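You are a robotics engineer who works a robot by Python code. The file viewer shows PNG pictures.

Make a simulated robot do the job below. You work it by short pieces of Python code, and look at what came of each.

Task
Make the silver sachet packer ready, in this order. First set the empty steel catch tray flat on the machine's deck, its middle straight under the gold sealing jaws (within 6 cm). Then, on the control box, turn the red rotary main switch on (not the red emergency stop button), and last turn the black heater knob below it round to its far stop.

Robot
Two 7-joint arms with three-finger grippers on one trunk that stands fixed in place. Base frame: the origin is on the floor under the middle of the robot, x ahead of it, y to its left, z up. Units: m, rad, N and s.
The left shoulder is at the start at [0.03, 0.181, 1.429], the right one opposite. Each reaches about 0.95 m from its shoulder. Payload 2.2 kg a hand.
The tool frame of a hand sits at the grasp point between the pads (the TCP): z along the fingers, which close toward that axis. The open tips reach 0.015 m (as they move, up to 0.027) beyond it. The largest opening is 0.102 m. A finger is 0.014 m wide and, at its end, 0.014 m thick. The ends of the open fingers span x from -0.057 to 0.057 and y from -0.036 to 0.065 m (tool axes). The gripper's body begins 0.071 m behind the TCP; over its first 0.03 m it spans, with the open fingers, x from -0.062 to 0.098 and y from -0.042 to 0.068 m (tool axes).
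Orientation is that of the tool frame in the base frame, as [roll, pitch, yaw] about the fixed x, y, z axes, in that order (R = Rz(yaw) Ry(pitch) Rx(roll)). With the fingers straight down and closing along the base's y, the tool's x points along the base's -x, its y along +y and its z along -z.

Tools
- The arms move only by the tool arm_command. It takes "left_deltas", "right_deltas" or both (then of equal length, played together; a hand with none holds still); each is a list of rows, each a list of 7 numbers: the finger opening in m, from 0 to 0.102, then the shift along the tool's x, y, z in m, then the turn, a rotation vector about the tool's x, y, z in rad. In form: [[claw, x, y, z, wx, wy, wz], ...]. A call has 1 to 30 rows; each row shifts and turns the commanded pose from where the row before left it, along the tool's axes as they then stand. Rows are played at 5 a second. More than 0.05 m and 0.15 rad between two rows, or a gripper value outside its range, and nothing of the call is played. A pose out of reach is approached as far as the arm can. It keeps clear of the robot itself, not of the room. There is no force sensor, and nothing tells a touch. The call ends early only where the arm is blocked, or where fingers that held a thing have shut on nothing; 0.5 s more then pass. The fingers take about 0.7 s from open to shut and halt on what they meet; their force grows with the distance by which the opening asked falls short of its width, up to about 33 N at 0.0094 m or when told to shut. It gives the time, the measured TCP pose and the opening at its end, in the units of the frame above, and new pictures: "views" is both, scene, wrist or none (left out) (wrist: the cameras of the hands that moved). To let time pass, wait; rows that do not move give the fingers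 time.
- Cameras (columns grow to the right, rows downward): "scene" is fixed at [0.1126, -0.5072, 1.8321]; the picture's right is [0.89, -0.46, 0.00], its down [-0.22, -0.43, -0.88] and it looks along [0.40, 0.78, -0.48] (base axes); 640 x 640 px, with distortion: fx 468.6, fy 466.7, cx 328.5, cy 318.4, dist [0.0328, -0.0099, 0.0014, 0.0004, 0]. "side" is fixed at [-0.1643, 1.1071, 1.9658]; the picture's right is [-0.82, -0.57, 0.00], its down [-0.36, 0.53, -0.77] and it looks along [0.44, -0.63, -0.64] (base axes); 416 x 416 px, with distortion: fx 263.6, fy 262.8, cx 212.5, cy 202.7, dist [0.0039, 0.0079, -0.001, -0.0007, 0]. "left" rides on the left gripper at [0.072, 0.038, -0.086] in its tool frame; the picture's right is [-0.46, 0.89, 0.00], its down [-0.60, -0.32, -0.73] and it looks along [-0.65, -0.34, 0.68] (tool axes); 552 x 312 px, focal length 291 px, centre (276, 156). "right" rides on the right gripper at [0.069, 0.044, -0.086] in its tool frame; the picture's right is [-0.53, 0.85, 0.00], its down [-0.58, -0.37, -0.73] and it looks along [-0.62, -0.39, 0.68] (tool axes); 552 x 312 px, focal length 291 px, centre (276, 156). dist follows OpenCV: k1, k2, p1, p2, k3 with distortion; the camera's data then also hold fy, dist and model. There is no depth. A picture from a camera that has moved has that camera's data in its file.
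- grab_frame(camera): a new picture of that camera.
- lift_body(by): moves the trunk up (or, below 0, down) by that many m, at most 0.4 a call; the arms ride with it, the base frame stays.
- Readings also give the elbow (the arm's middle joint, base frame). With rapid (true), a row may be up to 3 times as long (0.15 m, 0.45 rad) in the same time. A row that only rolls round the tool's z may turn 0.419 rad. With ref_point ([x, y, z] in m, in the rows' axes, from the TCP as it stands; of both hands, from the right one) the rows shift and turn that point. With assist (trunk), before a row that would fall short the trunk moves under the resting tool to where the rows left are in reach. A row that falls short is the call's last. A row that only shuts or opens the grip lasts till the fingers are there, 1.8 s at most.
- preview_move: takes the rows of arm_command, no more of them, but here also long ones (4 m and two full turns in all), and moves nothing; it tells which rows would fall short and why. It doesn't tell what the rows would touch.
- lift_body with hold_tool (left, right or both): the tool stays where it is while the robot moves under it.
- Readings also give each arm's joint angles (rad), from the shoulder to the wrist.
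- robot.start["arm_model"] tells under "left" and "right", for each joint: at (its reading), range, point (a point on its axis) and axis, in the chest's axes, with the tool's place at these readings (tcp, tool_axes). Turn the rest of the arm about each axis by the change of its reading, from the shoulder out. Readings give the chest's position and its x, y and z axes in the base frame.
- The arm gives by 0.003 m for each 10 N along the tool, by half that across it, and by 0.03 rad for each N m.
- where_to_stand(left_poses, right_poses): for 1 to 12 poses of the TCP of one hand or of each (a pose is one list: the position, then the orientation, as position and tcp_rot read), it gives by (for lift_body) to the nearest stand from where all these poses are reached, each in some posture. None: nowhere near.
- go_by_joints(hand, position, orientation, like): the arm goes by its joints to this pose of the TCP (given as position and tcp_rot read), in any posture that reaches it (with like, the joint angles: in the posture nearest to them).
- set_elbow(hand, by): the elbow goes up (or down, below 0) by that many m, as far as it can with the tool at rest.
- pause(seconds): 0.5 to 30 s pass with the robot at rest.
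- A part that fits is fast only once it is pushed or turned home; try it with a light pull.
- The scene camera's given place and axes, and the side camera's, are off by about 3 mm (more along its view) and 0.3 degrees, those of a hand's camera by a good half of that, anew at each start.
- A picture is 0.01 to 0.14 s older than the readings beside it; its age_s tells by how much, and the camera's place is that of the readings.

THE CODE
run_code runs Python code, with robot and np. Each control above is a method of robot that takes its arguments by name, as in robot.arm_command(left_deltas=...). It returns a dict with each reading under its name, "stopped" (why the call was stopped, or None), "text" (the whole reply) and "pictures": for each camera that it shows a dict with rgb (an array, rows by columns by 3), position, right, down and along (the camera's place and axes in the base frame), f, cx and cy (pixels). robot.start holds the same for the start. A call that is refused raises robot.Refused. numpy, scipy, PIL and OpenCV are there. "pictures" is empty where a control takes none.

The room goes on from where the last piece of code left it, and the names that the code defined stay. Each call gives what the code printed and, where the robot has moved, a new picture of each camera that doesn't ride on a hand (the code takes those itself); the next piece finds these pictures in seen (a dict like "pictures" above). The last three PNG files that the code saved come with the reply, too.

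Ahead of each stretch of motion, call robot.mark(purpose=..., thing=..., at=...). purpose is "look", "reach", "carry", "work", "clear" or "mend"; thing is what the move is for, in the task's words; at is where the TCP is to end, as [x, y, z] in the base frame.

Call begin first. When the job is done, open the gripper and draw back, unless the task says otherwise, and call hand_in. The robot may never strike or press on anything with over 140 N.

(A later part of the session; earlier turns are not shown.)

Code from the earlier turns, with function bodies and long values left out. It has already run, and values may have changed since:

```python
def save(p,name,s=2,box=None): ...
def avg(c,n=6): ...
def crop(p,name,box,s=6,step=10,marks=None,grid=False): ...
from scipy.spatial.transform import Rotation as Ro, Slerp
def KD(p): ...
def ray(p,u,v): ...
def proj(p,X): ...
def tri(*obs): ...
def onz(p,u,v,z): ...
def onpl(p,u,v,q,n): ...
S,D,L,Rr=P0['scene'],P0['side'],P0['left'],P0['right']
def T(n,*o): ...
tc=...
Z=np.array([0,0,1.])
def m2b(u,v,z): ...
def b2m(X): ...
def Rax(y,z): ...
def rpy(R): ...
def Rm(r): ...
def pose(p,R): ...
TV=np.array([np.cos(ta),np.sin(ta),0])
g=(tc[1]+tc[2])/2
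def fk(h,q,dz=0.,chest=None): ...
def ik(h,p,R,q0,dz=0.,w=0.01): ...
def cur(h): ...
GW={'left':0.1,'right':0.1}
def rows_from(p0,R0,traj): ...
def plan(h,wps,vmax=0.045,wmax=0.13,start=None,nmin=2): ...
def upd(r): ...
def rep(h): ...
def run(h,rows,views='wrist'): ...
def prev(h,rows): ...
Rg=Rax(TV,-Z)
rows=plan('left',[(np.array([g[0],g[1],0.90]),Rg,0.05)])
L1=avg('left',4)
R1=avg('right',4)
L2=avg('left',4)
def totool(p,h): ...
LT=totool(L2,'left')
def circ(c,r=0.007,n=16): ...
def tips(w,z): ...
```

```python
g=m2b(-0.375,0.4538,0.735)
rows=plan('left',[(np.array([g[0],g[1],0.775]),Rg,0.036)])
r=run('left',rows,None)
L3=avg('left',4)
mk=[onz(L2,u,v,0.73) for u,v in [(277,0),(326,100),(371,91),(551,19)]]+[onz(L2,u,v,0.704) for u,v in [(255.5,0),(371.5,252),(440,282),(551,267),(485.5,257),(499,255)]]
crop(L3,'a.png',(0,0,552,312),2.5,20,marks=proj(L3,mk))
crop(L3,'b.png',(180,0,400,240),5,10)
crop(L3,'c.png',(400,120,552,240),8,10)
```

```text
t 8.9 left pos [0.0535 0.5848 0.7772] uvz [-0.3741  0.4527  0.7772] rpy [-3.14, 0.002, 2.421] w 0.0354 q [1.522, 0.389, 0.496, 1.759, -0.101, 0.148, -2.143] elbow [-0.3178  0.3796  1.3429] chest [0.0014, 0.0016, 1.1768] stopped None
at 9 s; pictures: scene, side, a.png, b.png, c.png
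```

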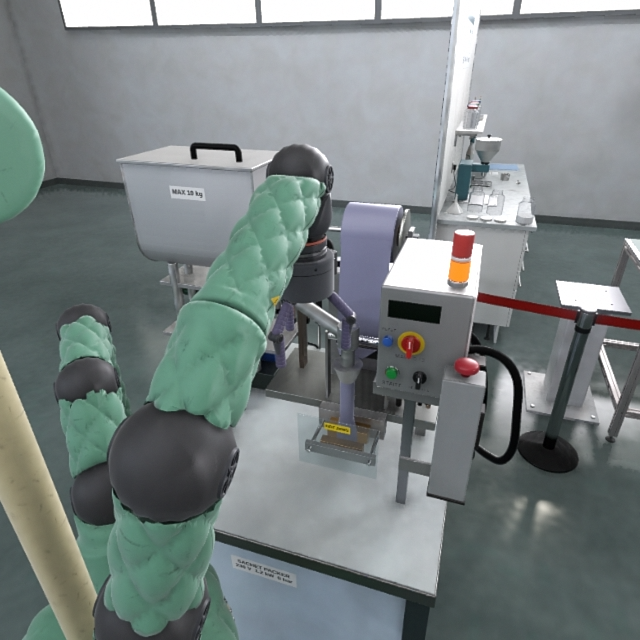

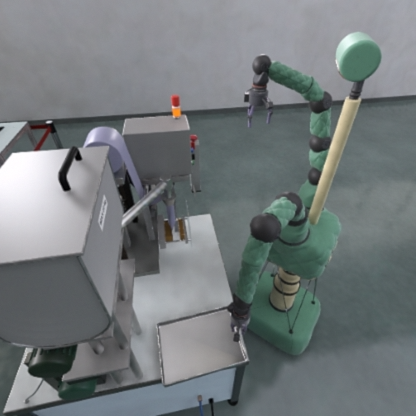

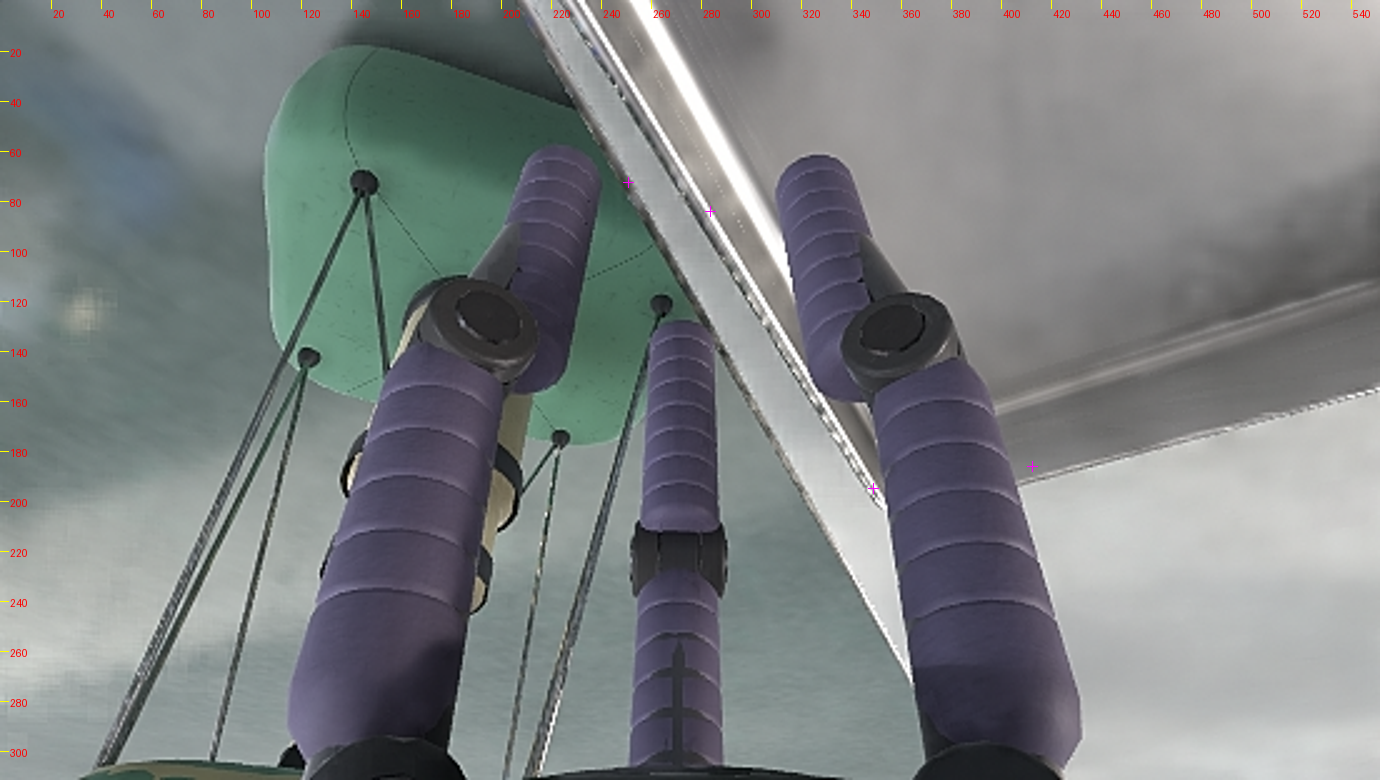

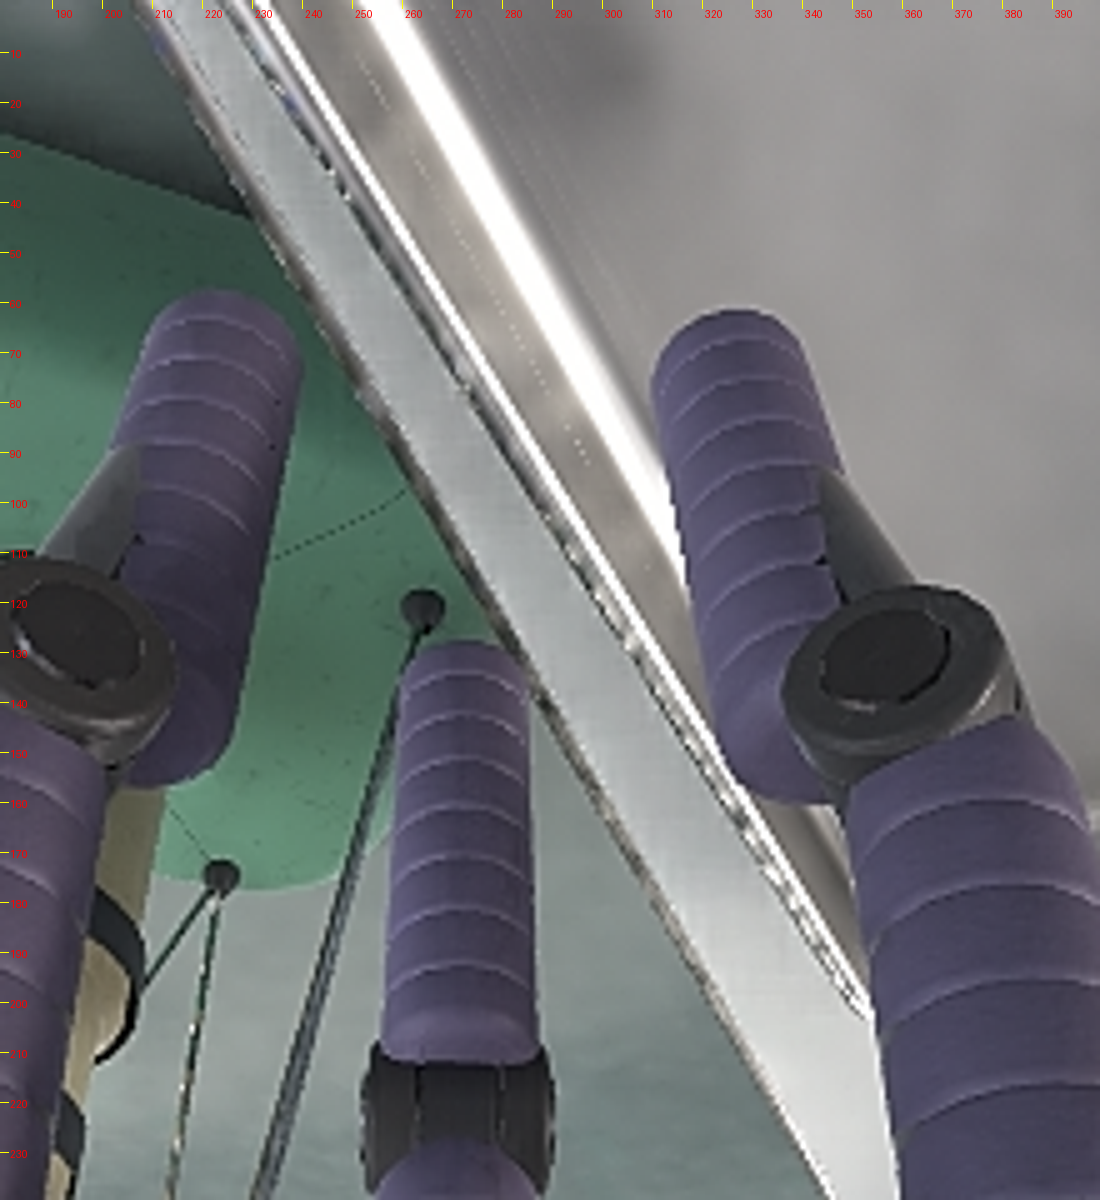

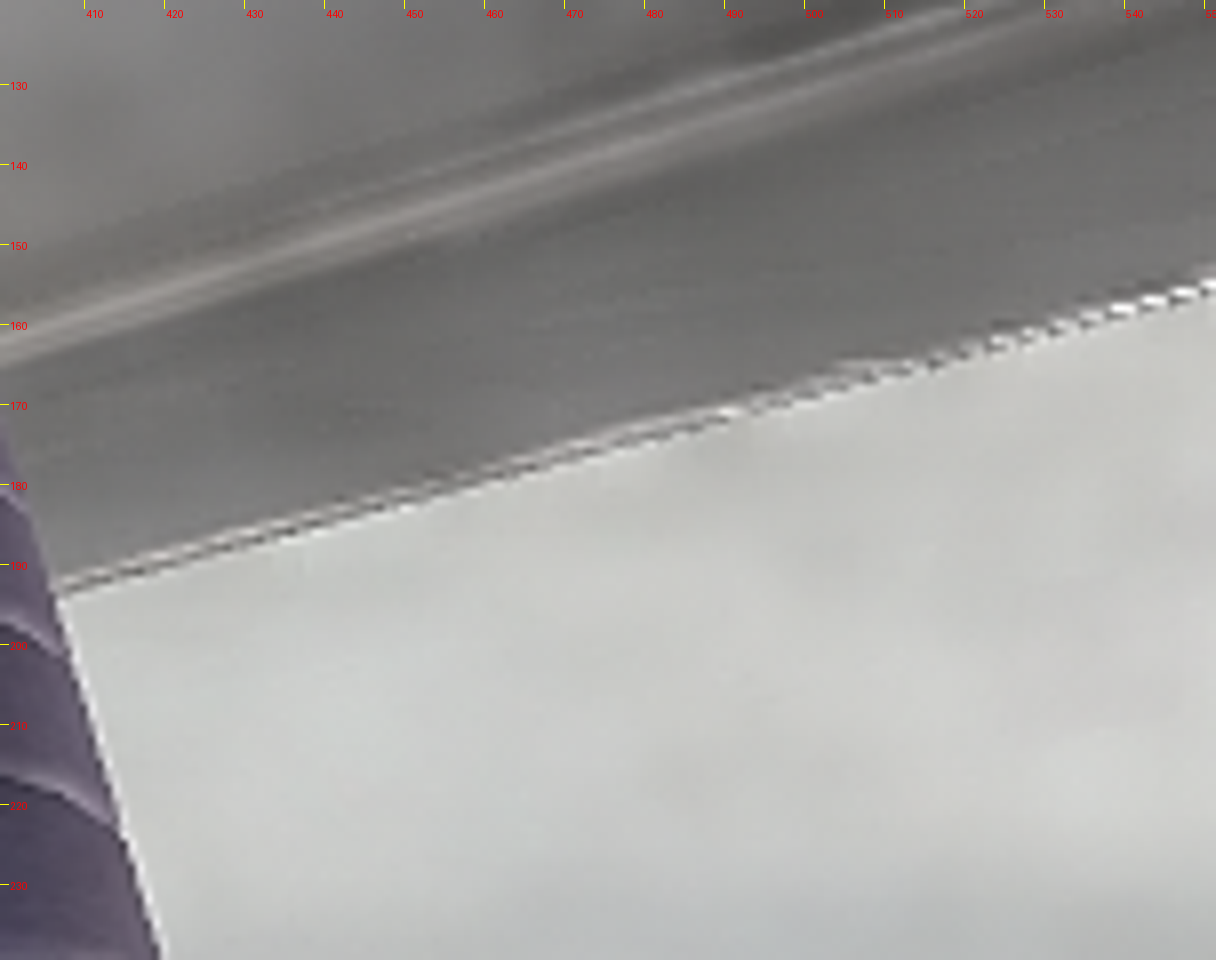

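```python
def line2(pa,la,pb,lb):
    o,d1=ray(pa,*la[0]);_,d2=ray(pa,*la[1]);n=np.cross(d1,d2)
    return np.array([onpl(pb,u,v,o,n) for u,v in lb])
print('right rim',b2m(line2(L2,[(380,87.3),(551,19.3)],L3,[(407,193.2),(551,155.7)])))
print('front rim outer',b2m(line2(L2,[(274.8,0),(325,101.5)],L3,[(223.5,0),(350,201)])))
print('deck edge',b2m(line2(L2,[(254.5,0),(332.5,169.5)],L3,[(208.5,0),(344.5,239.5)])))
print('floor fillet',b2m(line2(L2,[(380,66.5),(470,27.5)],L3,[(400,163),(500,131.5)])))
for z in (0.73,0.733,0.736):
    print(z,[b2m(onz(L3,u,v,z)) for u,v in [(223.5,0),(232,0),(273,79),(281,79),(350,201)]])
print(b2m(L2['position']),b2m(L3['position']))
```

```text
right rim [[-0.2544  0.5031  0.7398]
 [-0.26    0.5883  0.7402]]
front rim outer [[-0.4206  0.4531  0.7455]
 [-0.2488  0.4618  0.7316]]
deck edge [[-0.4135  0.4337  0.7033]
 [-0.1298  0.4314  0.7033]]
floor fillet [[-0.262   0.5053  0.7178]
 [-0.266   0.5711  0.7164]]
0.73 [array([-0.4169,  0.4485,  0.73  ]), array([-0.4154,  0.4518,  0.73  ]), array([-0.3734,  0.4517,  0.73  ]), array([-0.3717,  0.4555,  0.73  ]), array([-0.2463,  0.4615,  0.73  ])]
0.733 [array([-0.4176,  0.4494,  0.733 ]), array([-0.4161,  0.4526,  0.733 ]), array([-0.3751,  0.4525,  0.733 ]), array([-0.3735,  0.4562,  0.733 ]), array([-0.2509,  0.462 ,  0.733 ])]
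0.736 [array([-0.4183,  0.4503,  0.736 ]), array([-0.4169,  0.4534,  0.736 ]), array([-0.3769,  0.4533,  0.736 ]), array([-0.3752,  0.457 ,  0.736 ]), array([-0.2555,  0.4626,  0.736 ])]
[-0.4491  0.49    0.9872] [-0.4491  0.4876  0.8623]
at 9 s; pictures: none, as the robot has not moved
```

```python
def sync():
    r=robot.grab_frame(camera='side');upd(r);return r
r=sync();print(list(r.keys()));rep('left')
g=m2b(-0.375,0.4533,0.736)
robot.mark(purpose='reach',thing='steel catch tray',at=[float(x) for x in g])
rows=plan('left',[(g,Rg,0.03)],vmax=0.02)
rows.append([0.0,0,0,0,0,0,0])
r=run('left',rows,None)
sync();rep('left')
L4=avg('left',4)
mk=[m2b(-0.2544,0.5031,0.7398),m2b(-0.26,0.5883,0.7402),m2b(-0.4185,0.4508,0.738),m2b(-0.258,0.463,0.738)]
crop(L4,'a.png',(0,0,552,312),2.5,20,marks=proj(L4,mk))
```

```text
['stopped', 'text', 'taken', 'pictures']
t 8.9 left pos [0.0535 0.5848 0.7772] uvz [-0.3741  0.4527  0.7772] rpy [-3.14, 0.002, 2.421] w 0.0354 q [1.522, 0.389, 0.496, 1.759, -0.101, 0.148, -2.143] elbow [-0.3178  0.3796  1.3429] chest [0.0014, 0.0016, 1.1768] stopped None
t 10.7 left pos [0.0521 0.5887 0.741 ] uvz [-0.3778  0.4544  0.741 ] rpy [3.132, -0.004, 2.424] w 0.0071 q [1.524, 0.483, 0.513, 1.686, -0.122, 0.101, -2.121] elbow [-0.3309  0.3942  1.3089] chest [0.0015, -0.0002, 1.178] stopped None
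t 10.7 left pos [0.0521 0.5887 0.741 ] uvz [-0.3778  0.4544  0.741 ] rpy [3.132, -0.004, 2.424] w 0.0071 q [1.524, 0.483, 0.513, 1.686, -0.122, 0.101, -2.121] elbow [-0.3309  0.3942  1.3089] chest [0.0015, -0.0002, 1.178] stopped None
at 11 s; pictures: scene, side, a.png
```

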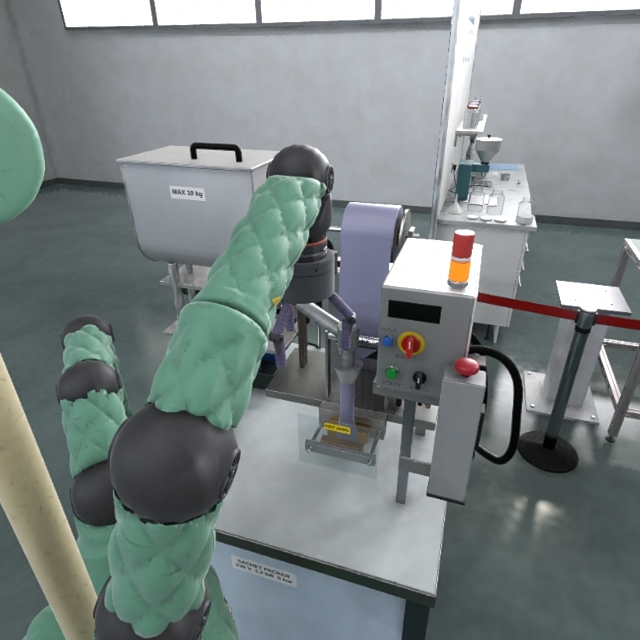

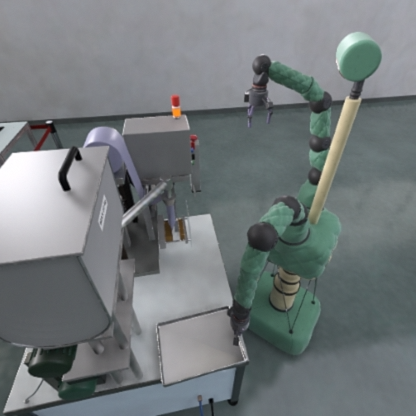

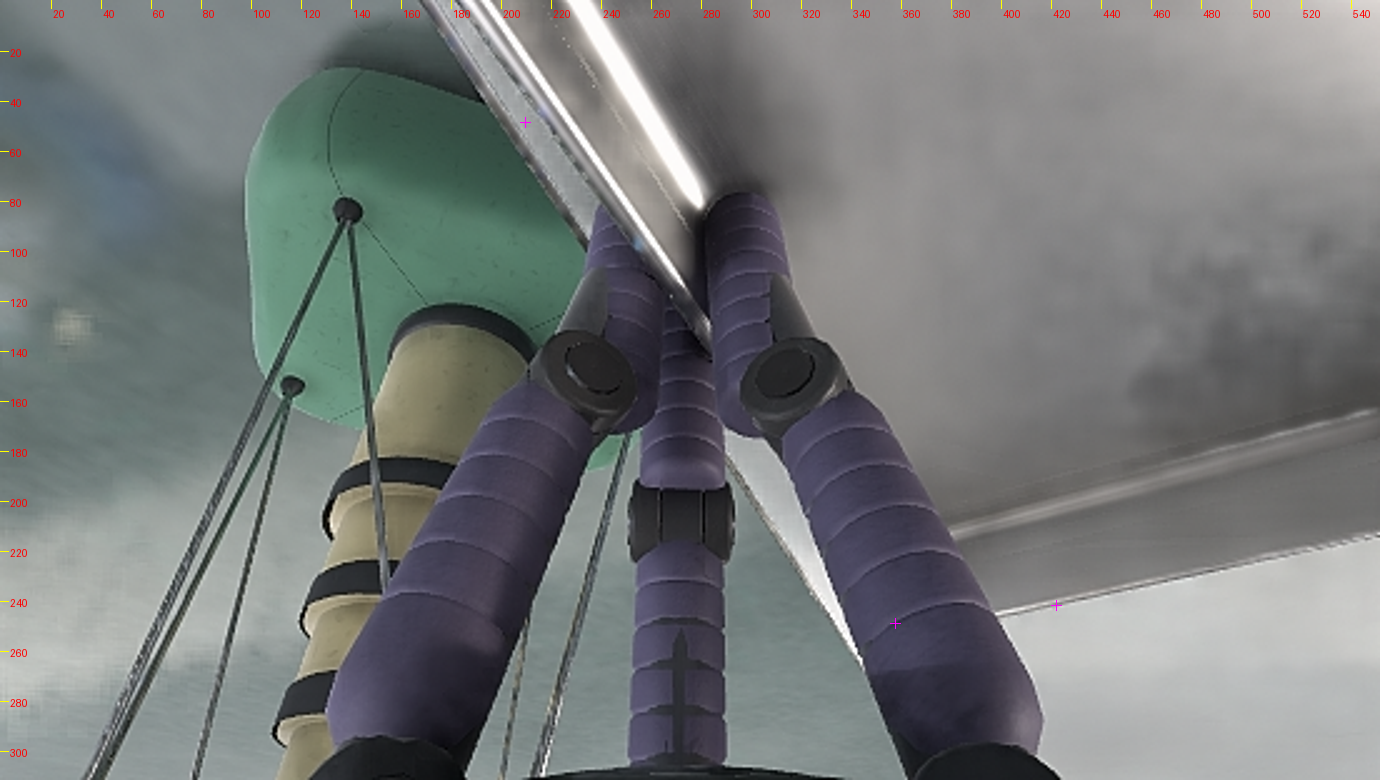

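```python
tgt=m2b(0.171,0.68-0.18,0.741)
robot.mark(purpose='carry',thing='steel catch tray',at=[float(x) for x in tgt])
pg,Rgm=cur('left')
L4T=totool(L4,'left')
rows=[[0,0,0,-d,0,0,0] for d in (0.006,0.01,0.012,0.012,0.008)]
r=run('left',rows,None)
L5=avg('left',4);D5=avg('side',4)
crop(L5,'a.png',(0,0,552,312),2.5,20)
crop(D5,'b.png',(140,280,270,400),8,10)
```

```text
t 13.0 left pos [0.0459 0.5861 0.7822] uvz [-0.3804  0.4482  0.7822] rpy [3.135, -0.002, 2.426] w 0.0071 q [1.539, 0.391, 0.457, 1.803, -0.049, 0.134, -2.21] elbow [-0.3242  0.3772  1.3525] chest [0.0017, 0.0036, 1.1773] stopped None
at 13 s; pictures: scene, side, a.png, b.png
```

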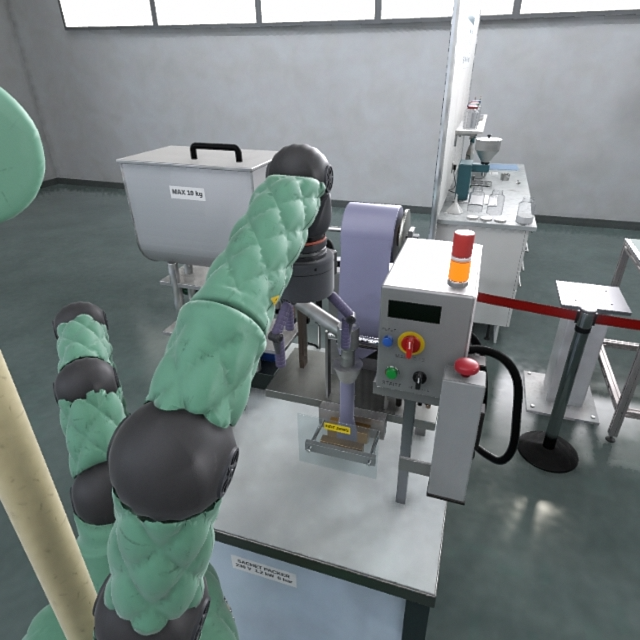

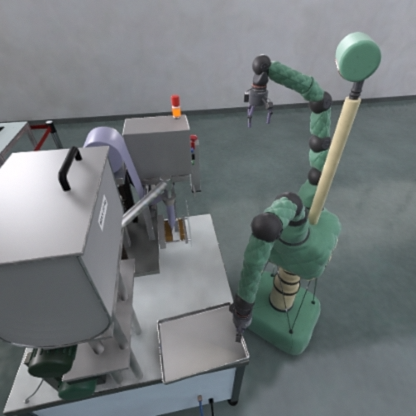

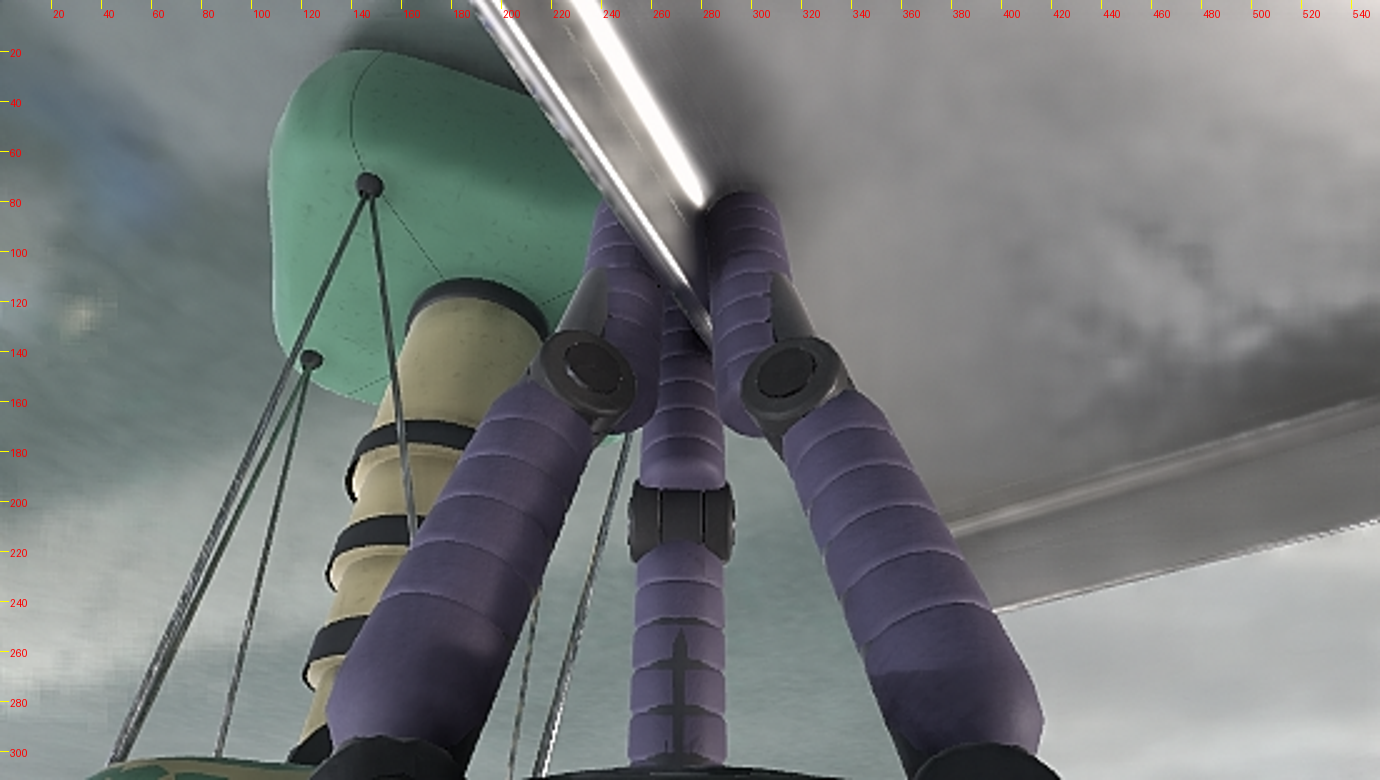

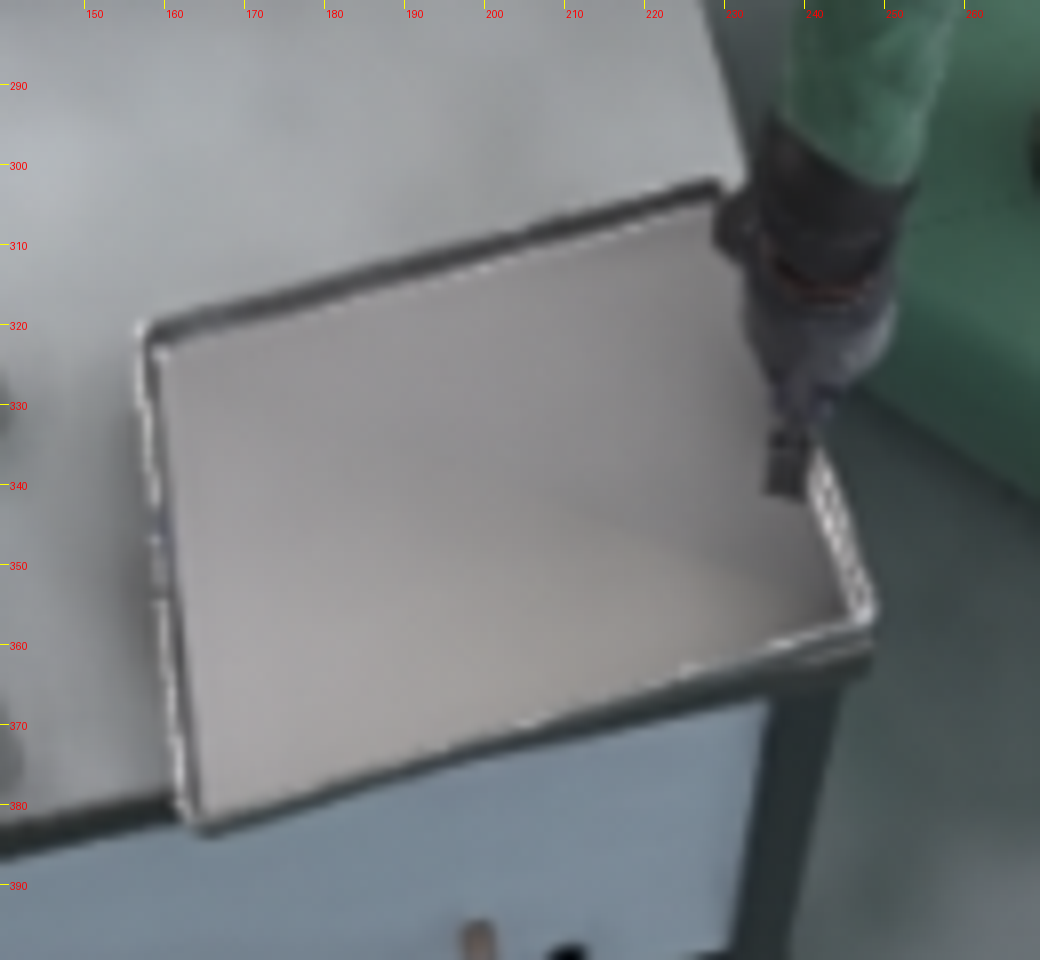

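```python
L5T=totool(L5,'left')
a4=[onpl(LT,u,v,np.array([-0.127,0,0]),np.array([1.,0,0])) for u,v in[(400,246),(551,214)]]
a5=[onpl(LT,u,v,np.array([-0.127,0,0]),np.array([1.,0,0])) for u,v in[(400,244),(551,207.5)]]
print(a4,a5,[np.degrees(np.arctan2(a[1][2]-a[0][2],a[1][1]-a[0][1])) for a in (a4,a5)])
for n,o in dict(fj_TLback=[(L,311,59),(L1,318.7,108.3),(S,321.5,434.5),(D,179.5,234.3)],fj_TRback=[(L,298,89.5),(L1,303,139),(S,363.5,443)],rj_TLfront=[(L,322,62.5),(L1,332.5,112.7),(S,329.5,419.5)],rj_TLback=[(L,333.5,65.5),(L1,345.5,115.5),(S,331,416.3)],label=[(S,336.5,427.5),(L,288.7,86),(L1,291.7,144)],guardBL=[(S,299,460),(L,299,31),(D,191,246),(L1,304.5,74)]).items():
    X,e=tri(*o);print(n,b2m(X),e)
print('plate leg',b2m(onz(S,419,435,0.703)))
def rect(uc,vc,z,a=0.13,b=0.18):
    t=np.linspace(-1,1,9)
    return np.array([m2b(uc+a*x,vc+b*y,z) for x,y in [(s,-1) for s in t]+[(s,1) for s in t]+[(-1,s) for s in t]+[(1,s) for s in t]])
crop(S,'a.png',(150,340,470,620),4,20,marks=proj(S,rect(0.171,0.68,0.703)))
crop(L1,'b.png',(150,0,500,220),3.5,20,marks=proj(L1,rect(0.171,0.68,0.703)))
```

```text
[array([-0.127 ,  0.0268,  0.0019]), array([-0.127 ,  0.11  ,  0.0022])] [array([-0.127 ,  0.0271,  0.0032]), array([-0.127 ,  0.112 ,  0.0059])] [np.float64(0.21823418290318752), np.float64(1.827040911524875)]
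fj_TLback [0.1141 0.6624 0.9064] [0.0044 0.0016 0.0039 0.002 ]
fj_TRback [0.2331 0.6639 0.9042] [0.0044 0.0032 0.0071]
rj_TLfront [0.1153 0.7027 0.9154] [0.0105 0.0066 0.017 ]
rj_TLback [0.1154 0.7405 0.9058] [0.0052 0.0022 0.007 ]
label [0.1737 0.6053 0.9963] [0.005  0.0041 0.0009]
guardBL [0.0653 0.6072 0.8489] [0.0035 0.0052 0.0046 0.0029]
plate leg [0.3637 0.9751 0.703 ]
at 13 s; pictures: a.png, b.png
```

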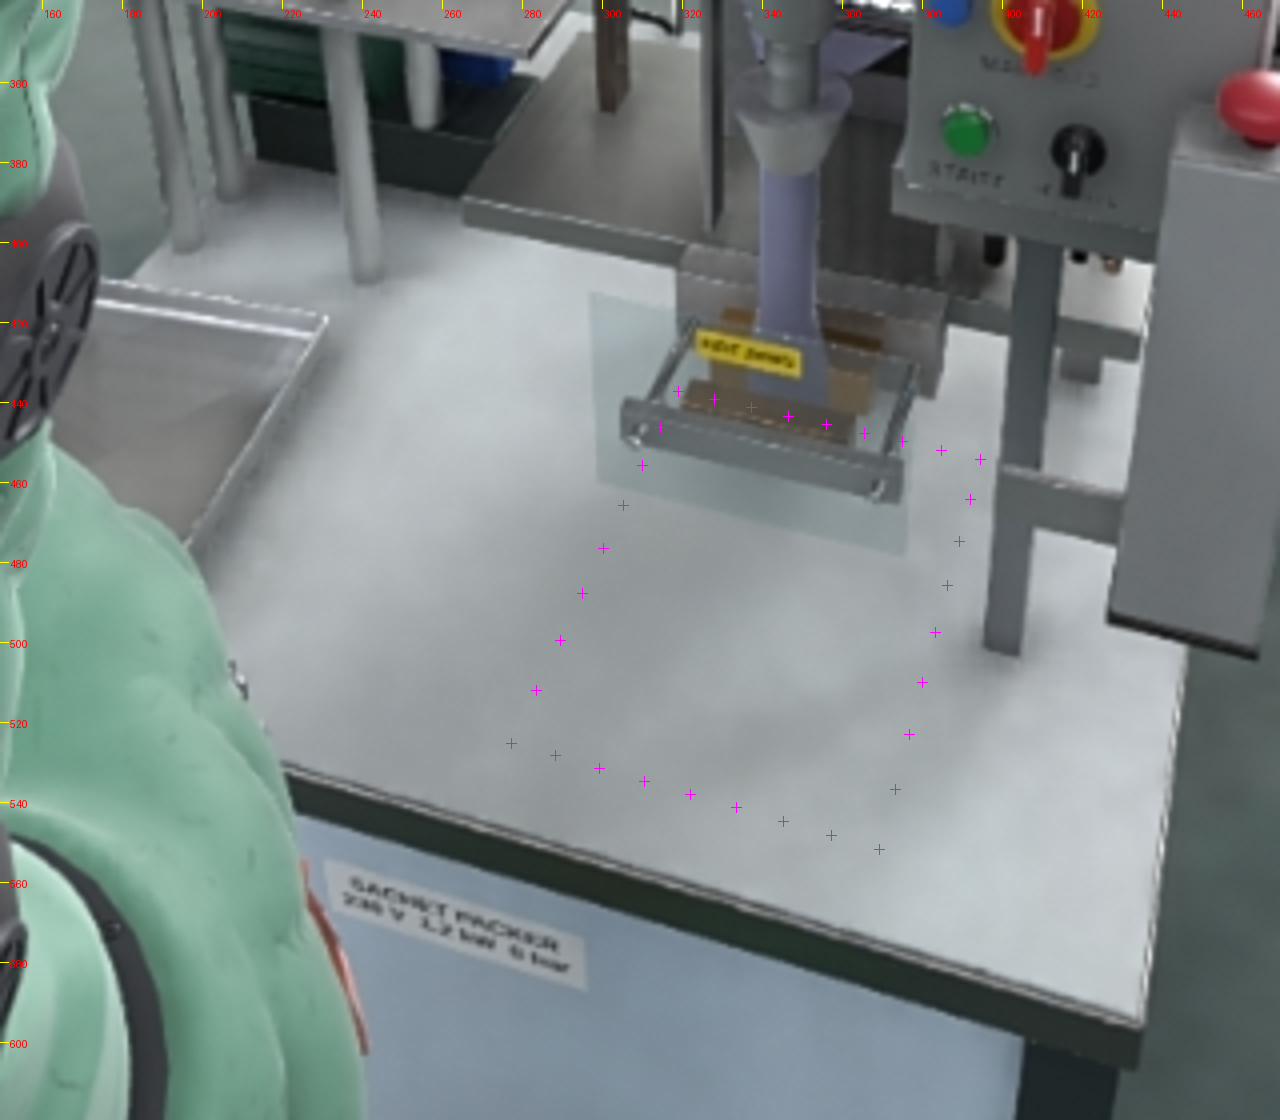

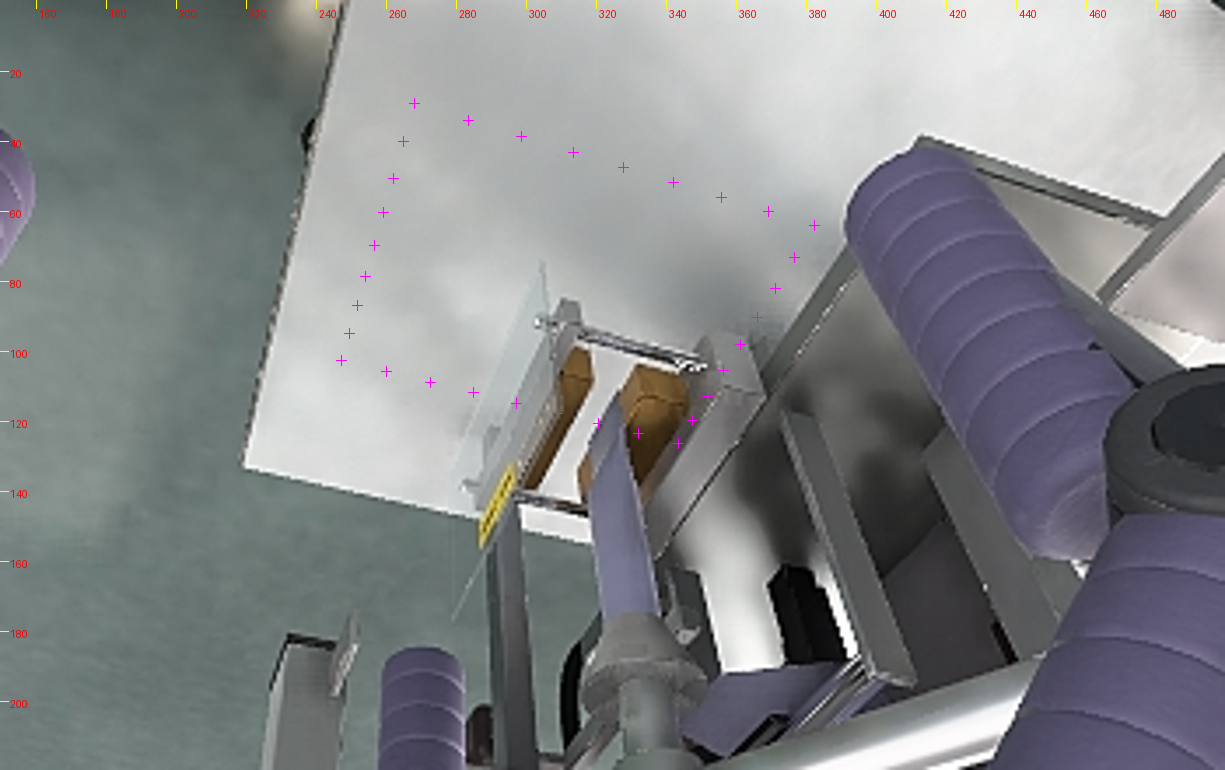

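```python
p,R=cur('left')
Rz=lambda d: Ro.from_euler('z',d,degrees=True).as_matrix()
Rt=Rz(-3.8)@R
rows=plan('left',[(m2b(-0.1,0.475,0.785),Rz(-2)@R,0.),(m2b(0.13,0.497,0.782),Rt,0.),(m2b(0.170,0.498,0.762),Rt,0.)],vmax=0.032)
print(len(rows));t=robot.preview_move(left_deltas=rows)['text'];print(t)
if 'every row' in t:
    r=run('left',rows,None)
    L6=avg('left',4);S6=avg('scene',4);D6=avg('side',4)
    crop(L6,'a.png',(0,0,552,312),2.5,20)
    crop(S6,'b.png',(200,340,470,620),4,20,marks=proj(S,rect(0.172,0.682,0.755)))
```

```text
19
every row is in reach
t 18.5 left pos [0.4757 0.2318 0.7608] uvz [0.1742 0.4997 0.7608] rpy [3.141, -0.007, 2.357] w 0.0074 q [0.239, 0.344, 1.309, 0.946, -0.686, 0.565, -0.435] elbow [-0.0041  0.3855  1.2714] chest [0.0041, 0.0016, 1.1741] stopped None
at 19 s; pictures: scene, side, a.png, b.png
```

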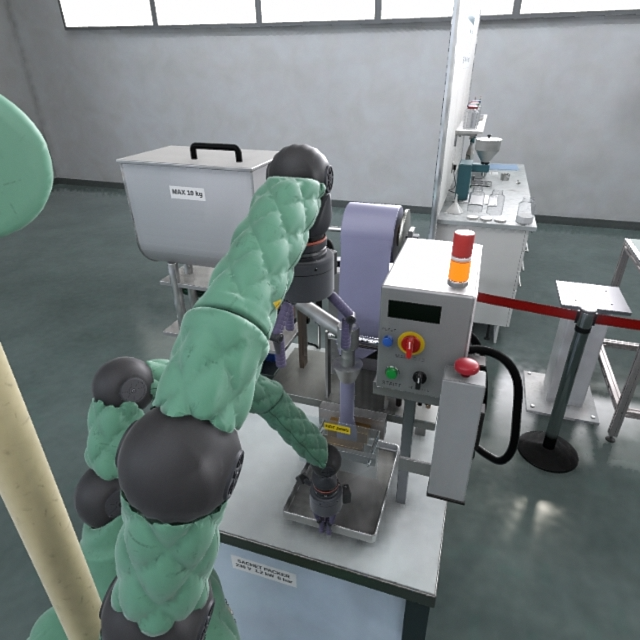

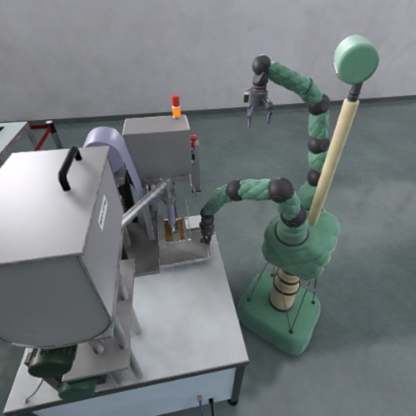

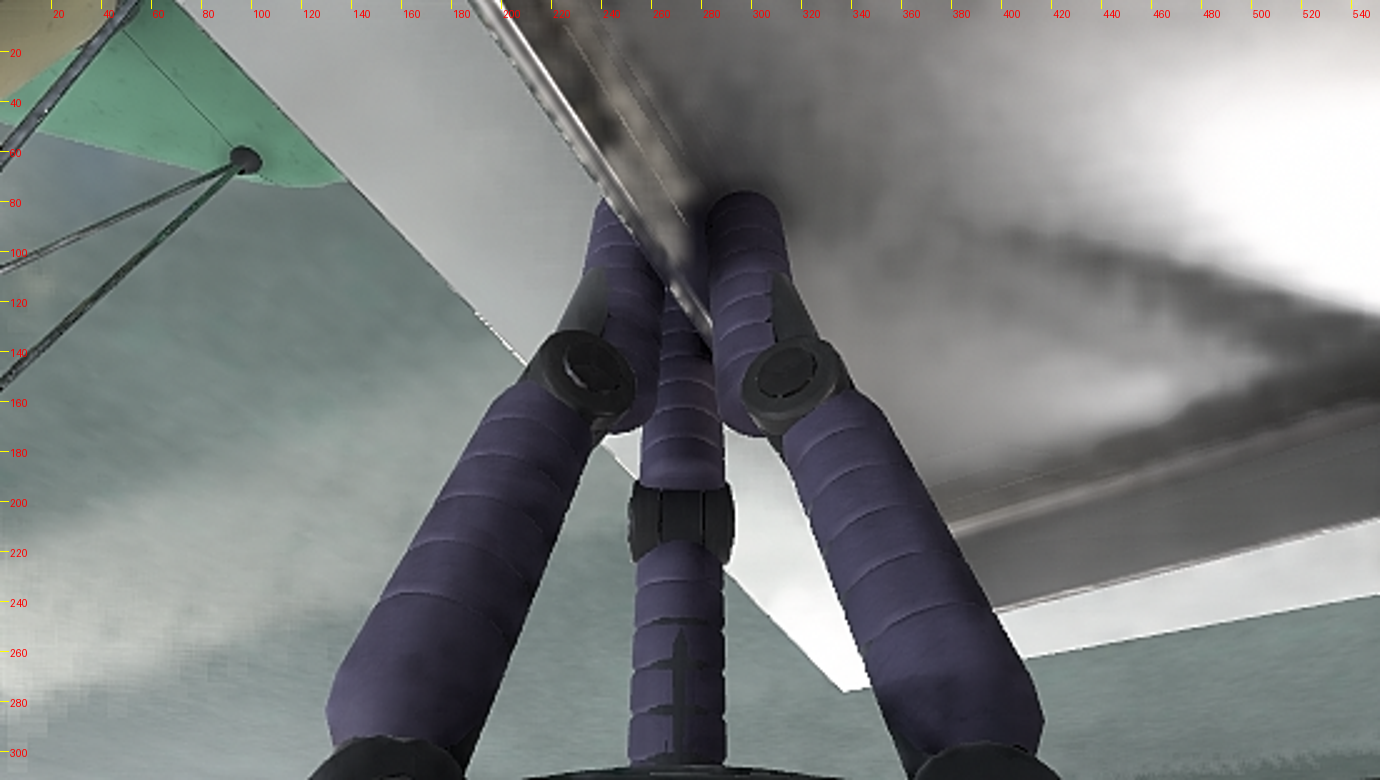

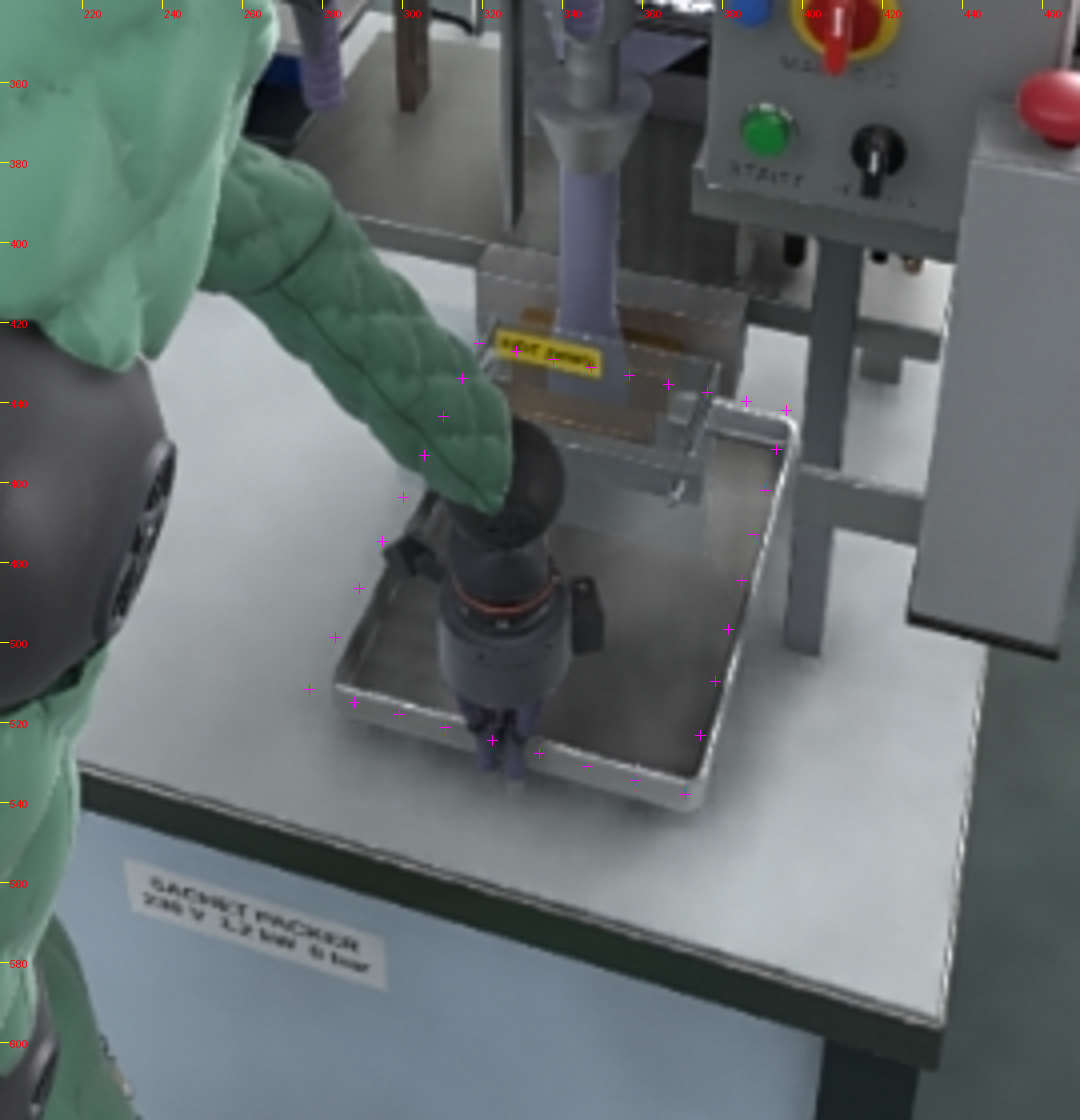

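```python
p,R=cur('left')
rows=plan('left',[(m2b(0.171,0.4995,0.7415),R,0.)],vmax=0.008)
r=run('left',rows,None)
pc=m2b(0.05,0.42,0.90)
robot.mark(purpose='clear',thing='steel catch tray',at=[float(x) for x in pc])
p,R=cur('left');GW['left']=0.04
rows=[[0.04,0,0,0,0,0,0]]+plan('left',[(p+[0,0,0.06],R,0.04),(pc,R,0.04)],vmax=0.04)
t=robot.preview_move(left_deltas=rows)['text'];print(t)
if 'every row' in t and p[2]<0.7445:
    r=run('left',rows,None)
    L7=avg('left',4);S7=avg('scene',6);D7=avg('side',4)
    crop(L7,'a.png',(0,0,552,312),2.5,20)
    crop(S7,'b.png',(260,390,430,560),6,10)
    crop(D7,'c.png',(140,195,230,285),10,10)
```

```text
t 20.4 left pos [0.473  0.2358 0.7419] uvz [0.1695 0.5006 0.7419] rpy [3.126, -0.006, 2.354] w 0.0071 q [0.262, 0.387, 1.353, 0.88, -0.738, 0.534, -0.405] elbow [-0.0043  0.3891  1.2527] chest [0.0024, 0.0008, 1.1773] stopped None
every row is in reach
t 24.2 left pos [0.3344 0.2652 0.899 ] uvz [0.0504 0.4238 0.899 ] rpy [-3.141, -0.003, 2.354] w 0.0386 q [0.3, -0.473, 1.421, 1.59, -0.635, 0.592, -0.557] elbow [-0.122   0.2838  1.4002] chest [0.0024, 0.0024, 1.1769] stopped None
at 24 s; pictures: scene, side, a.png, b.png, c.png
```

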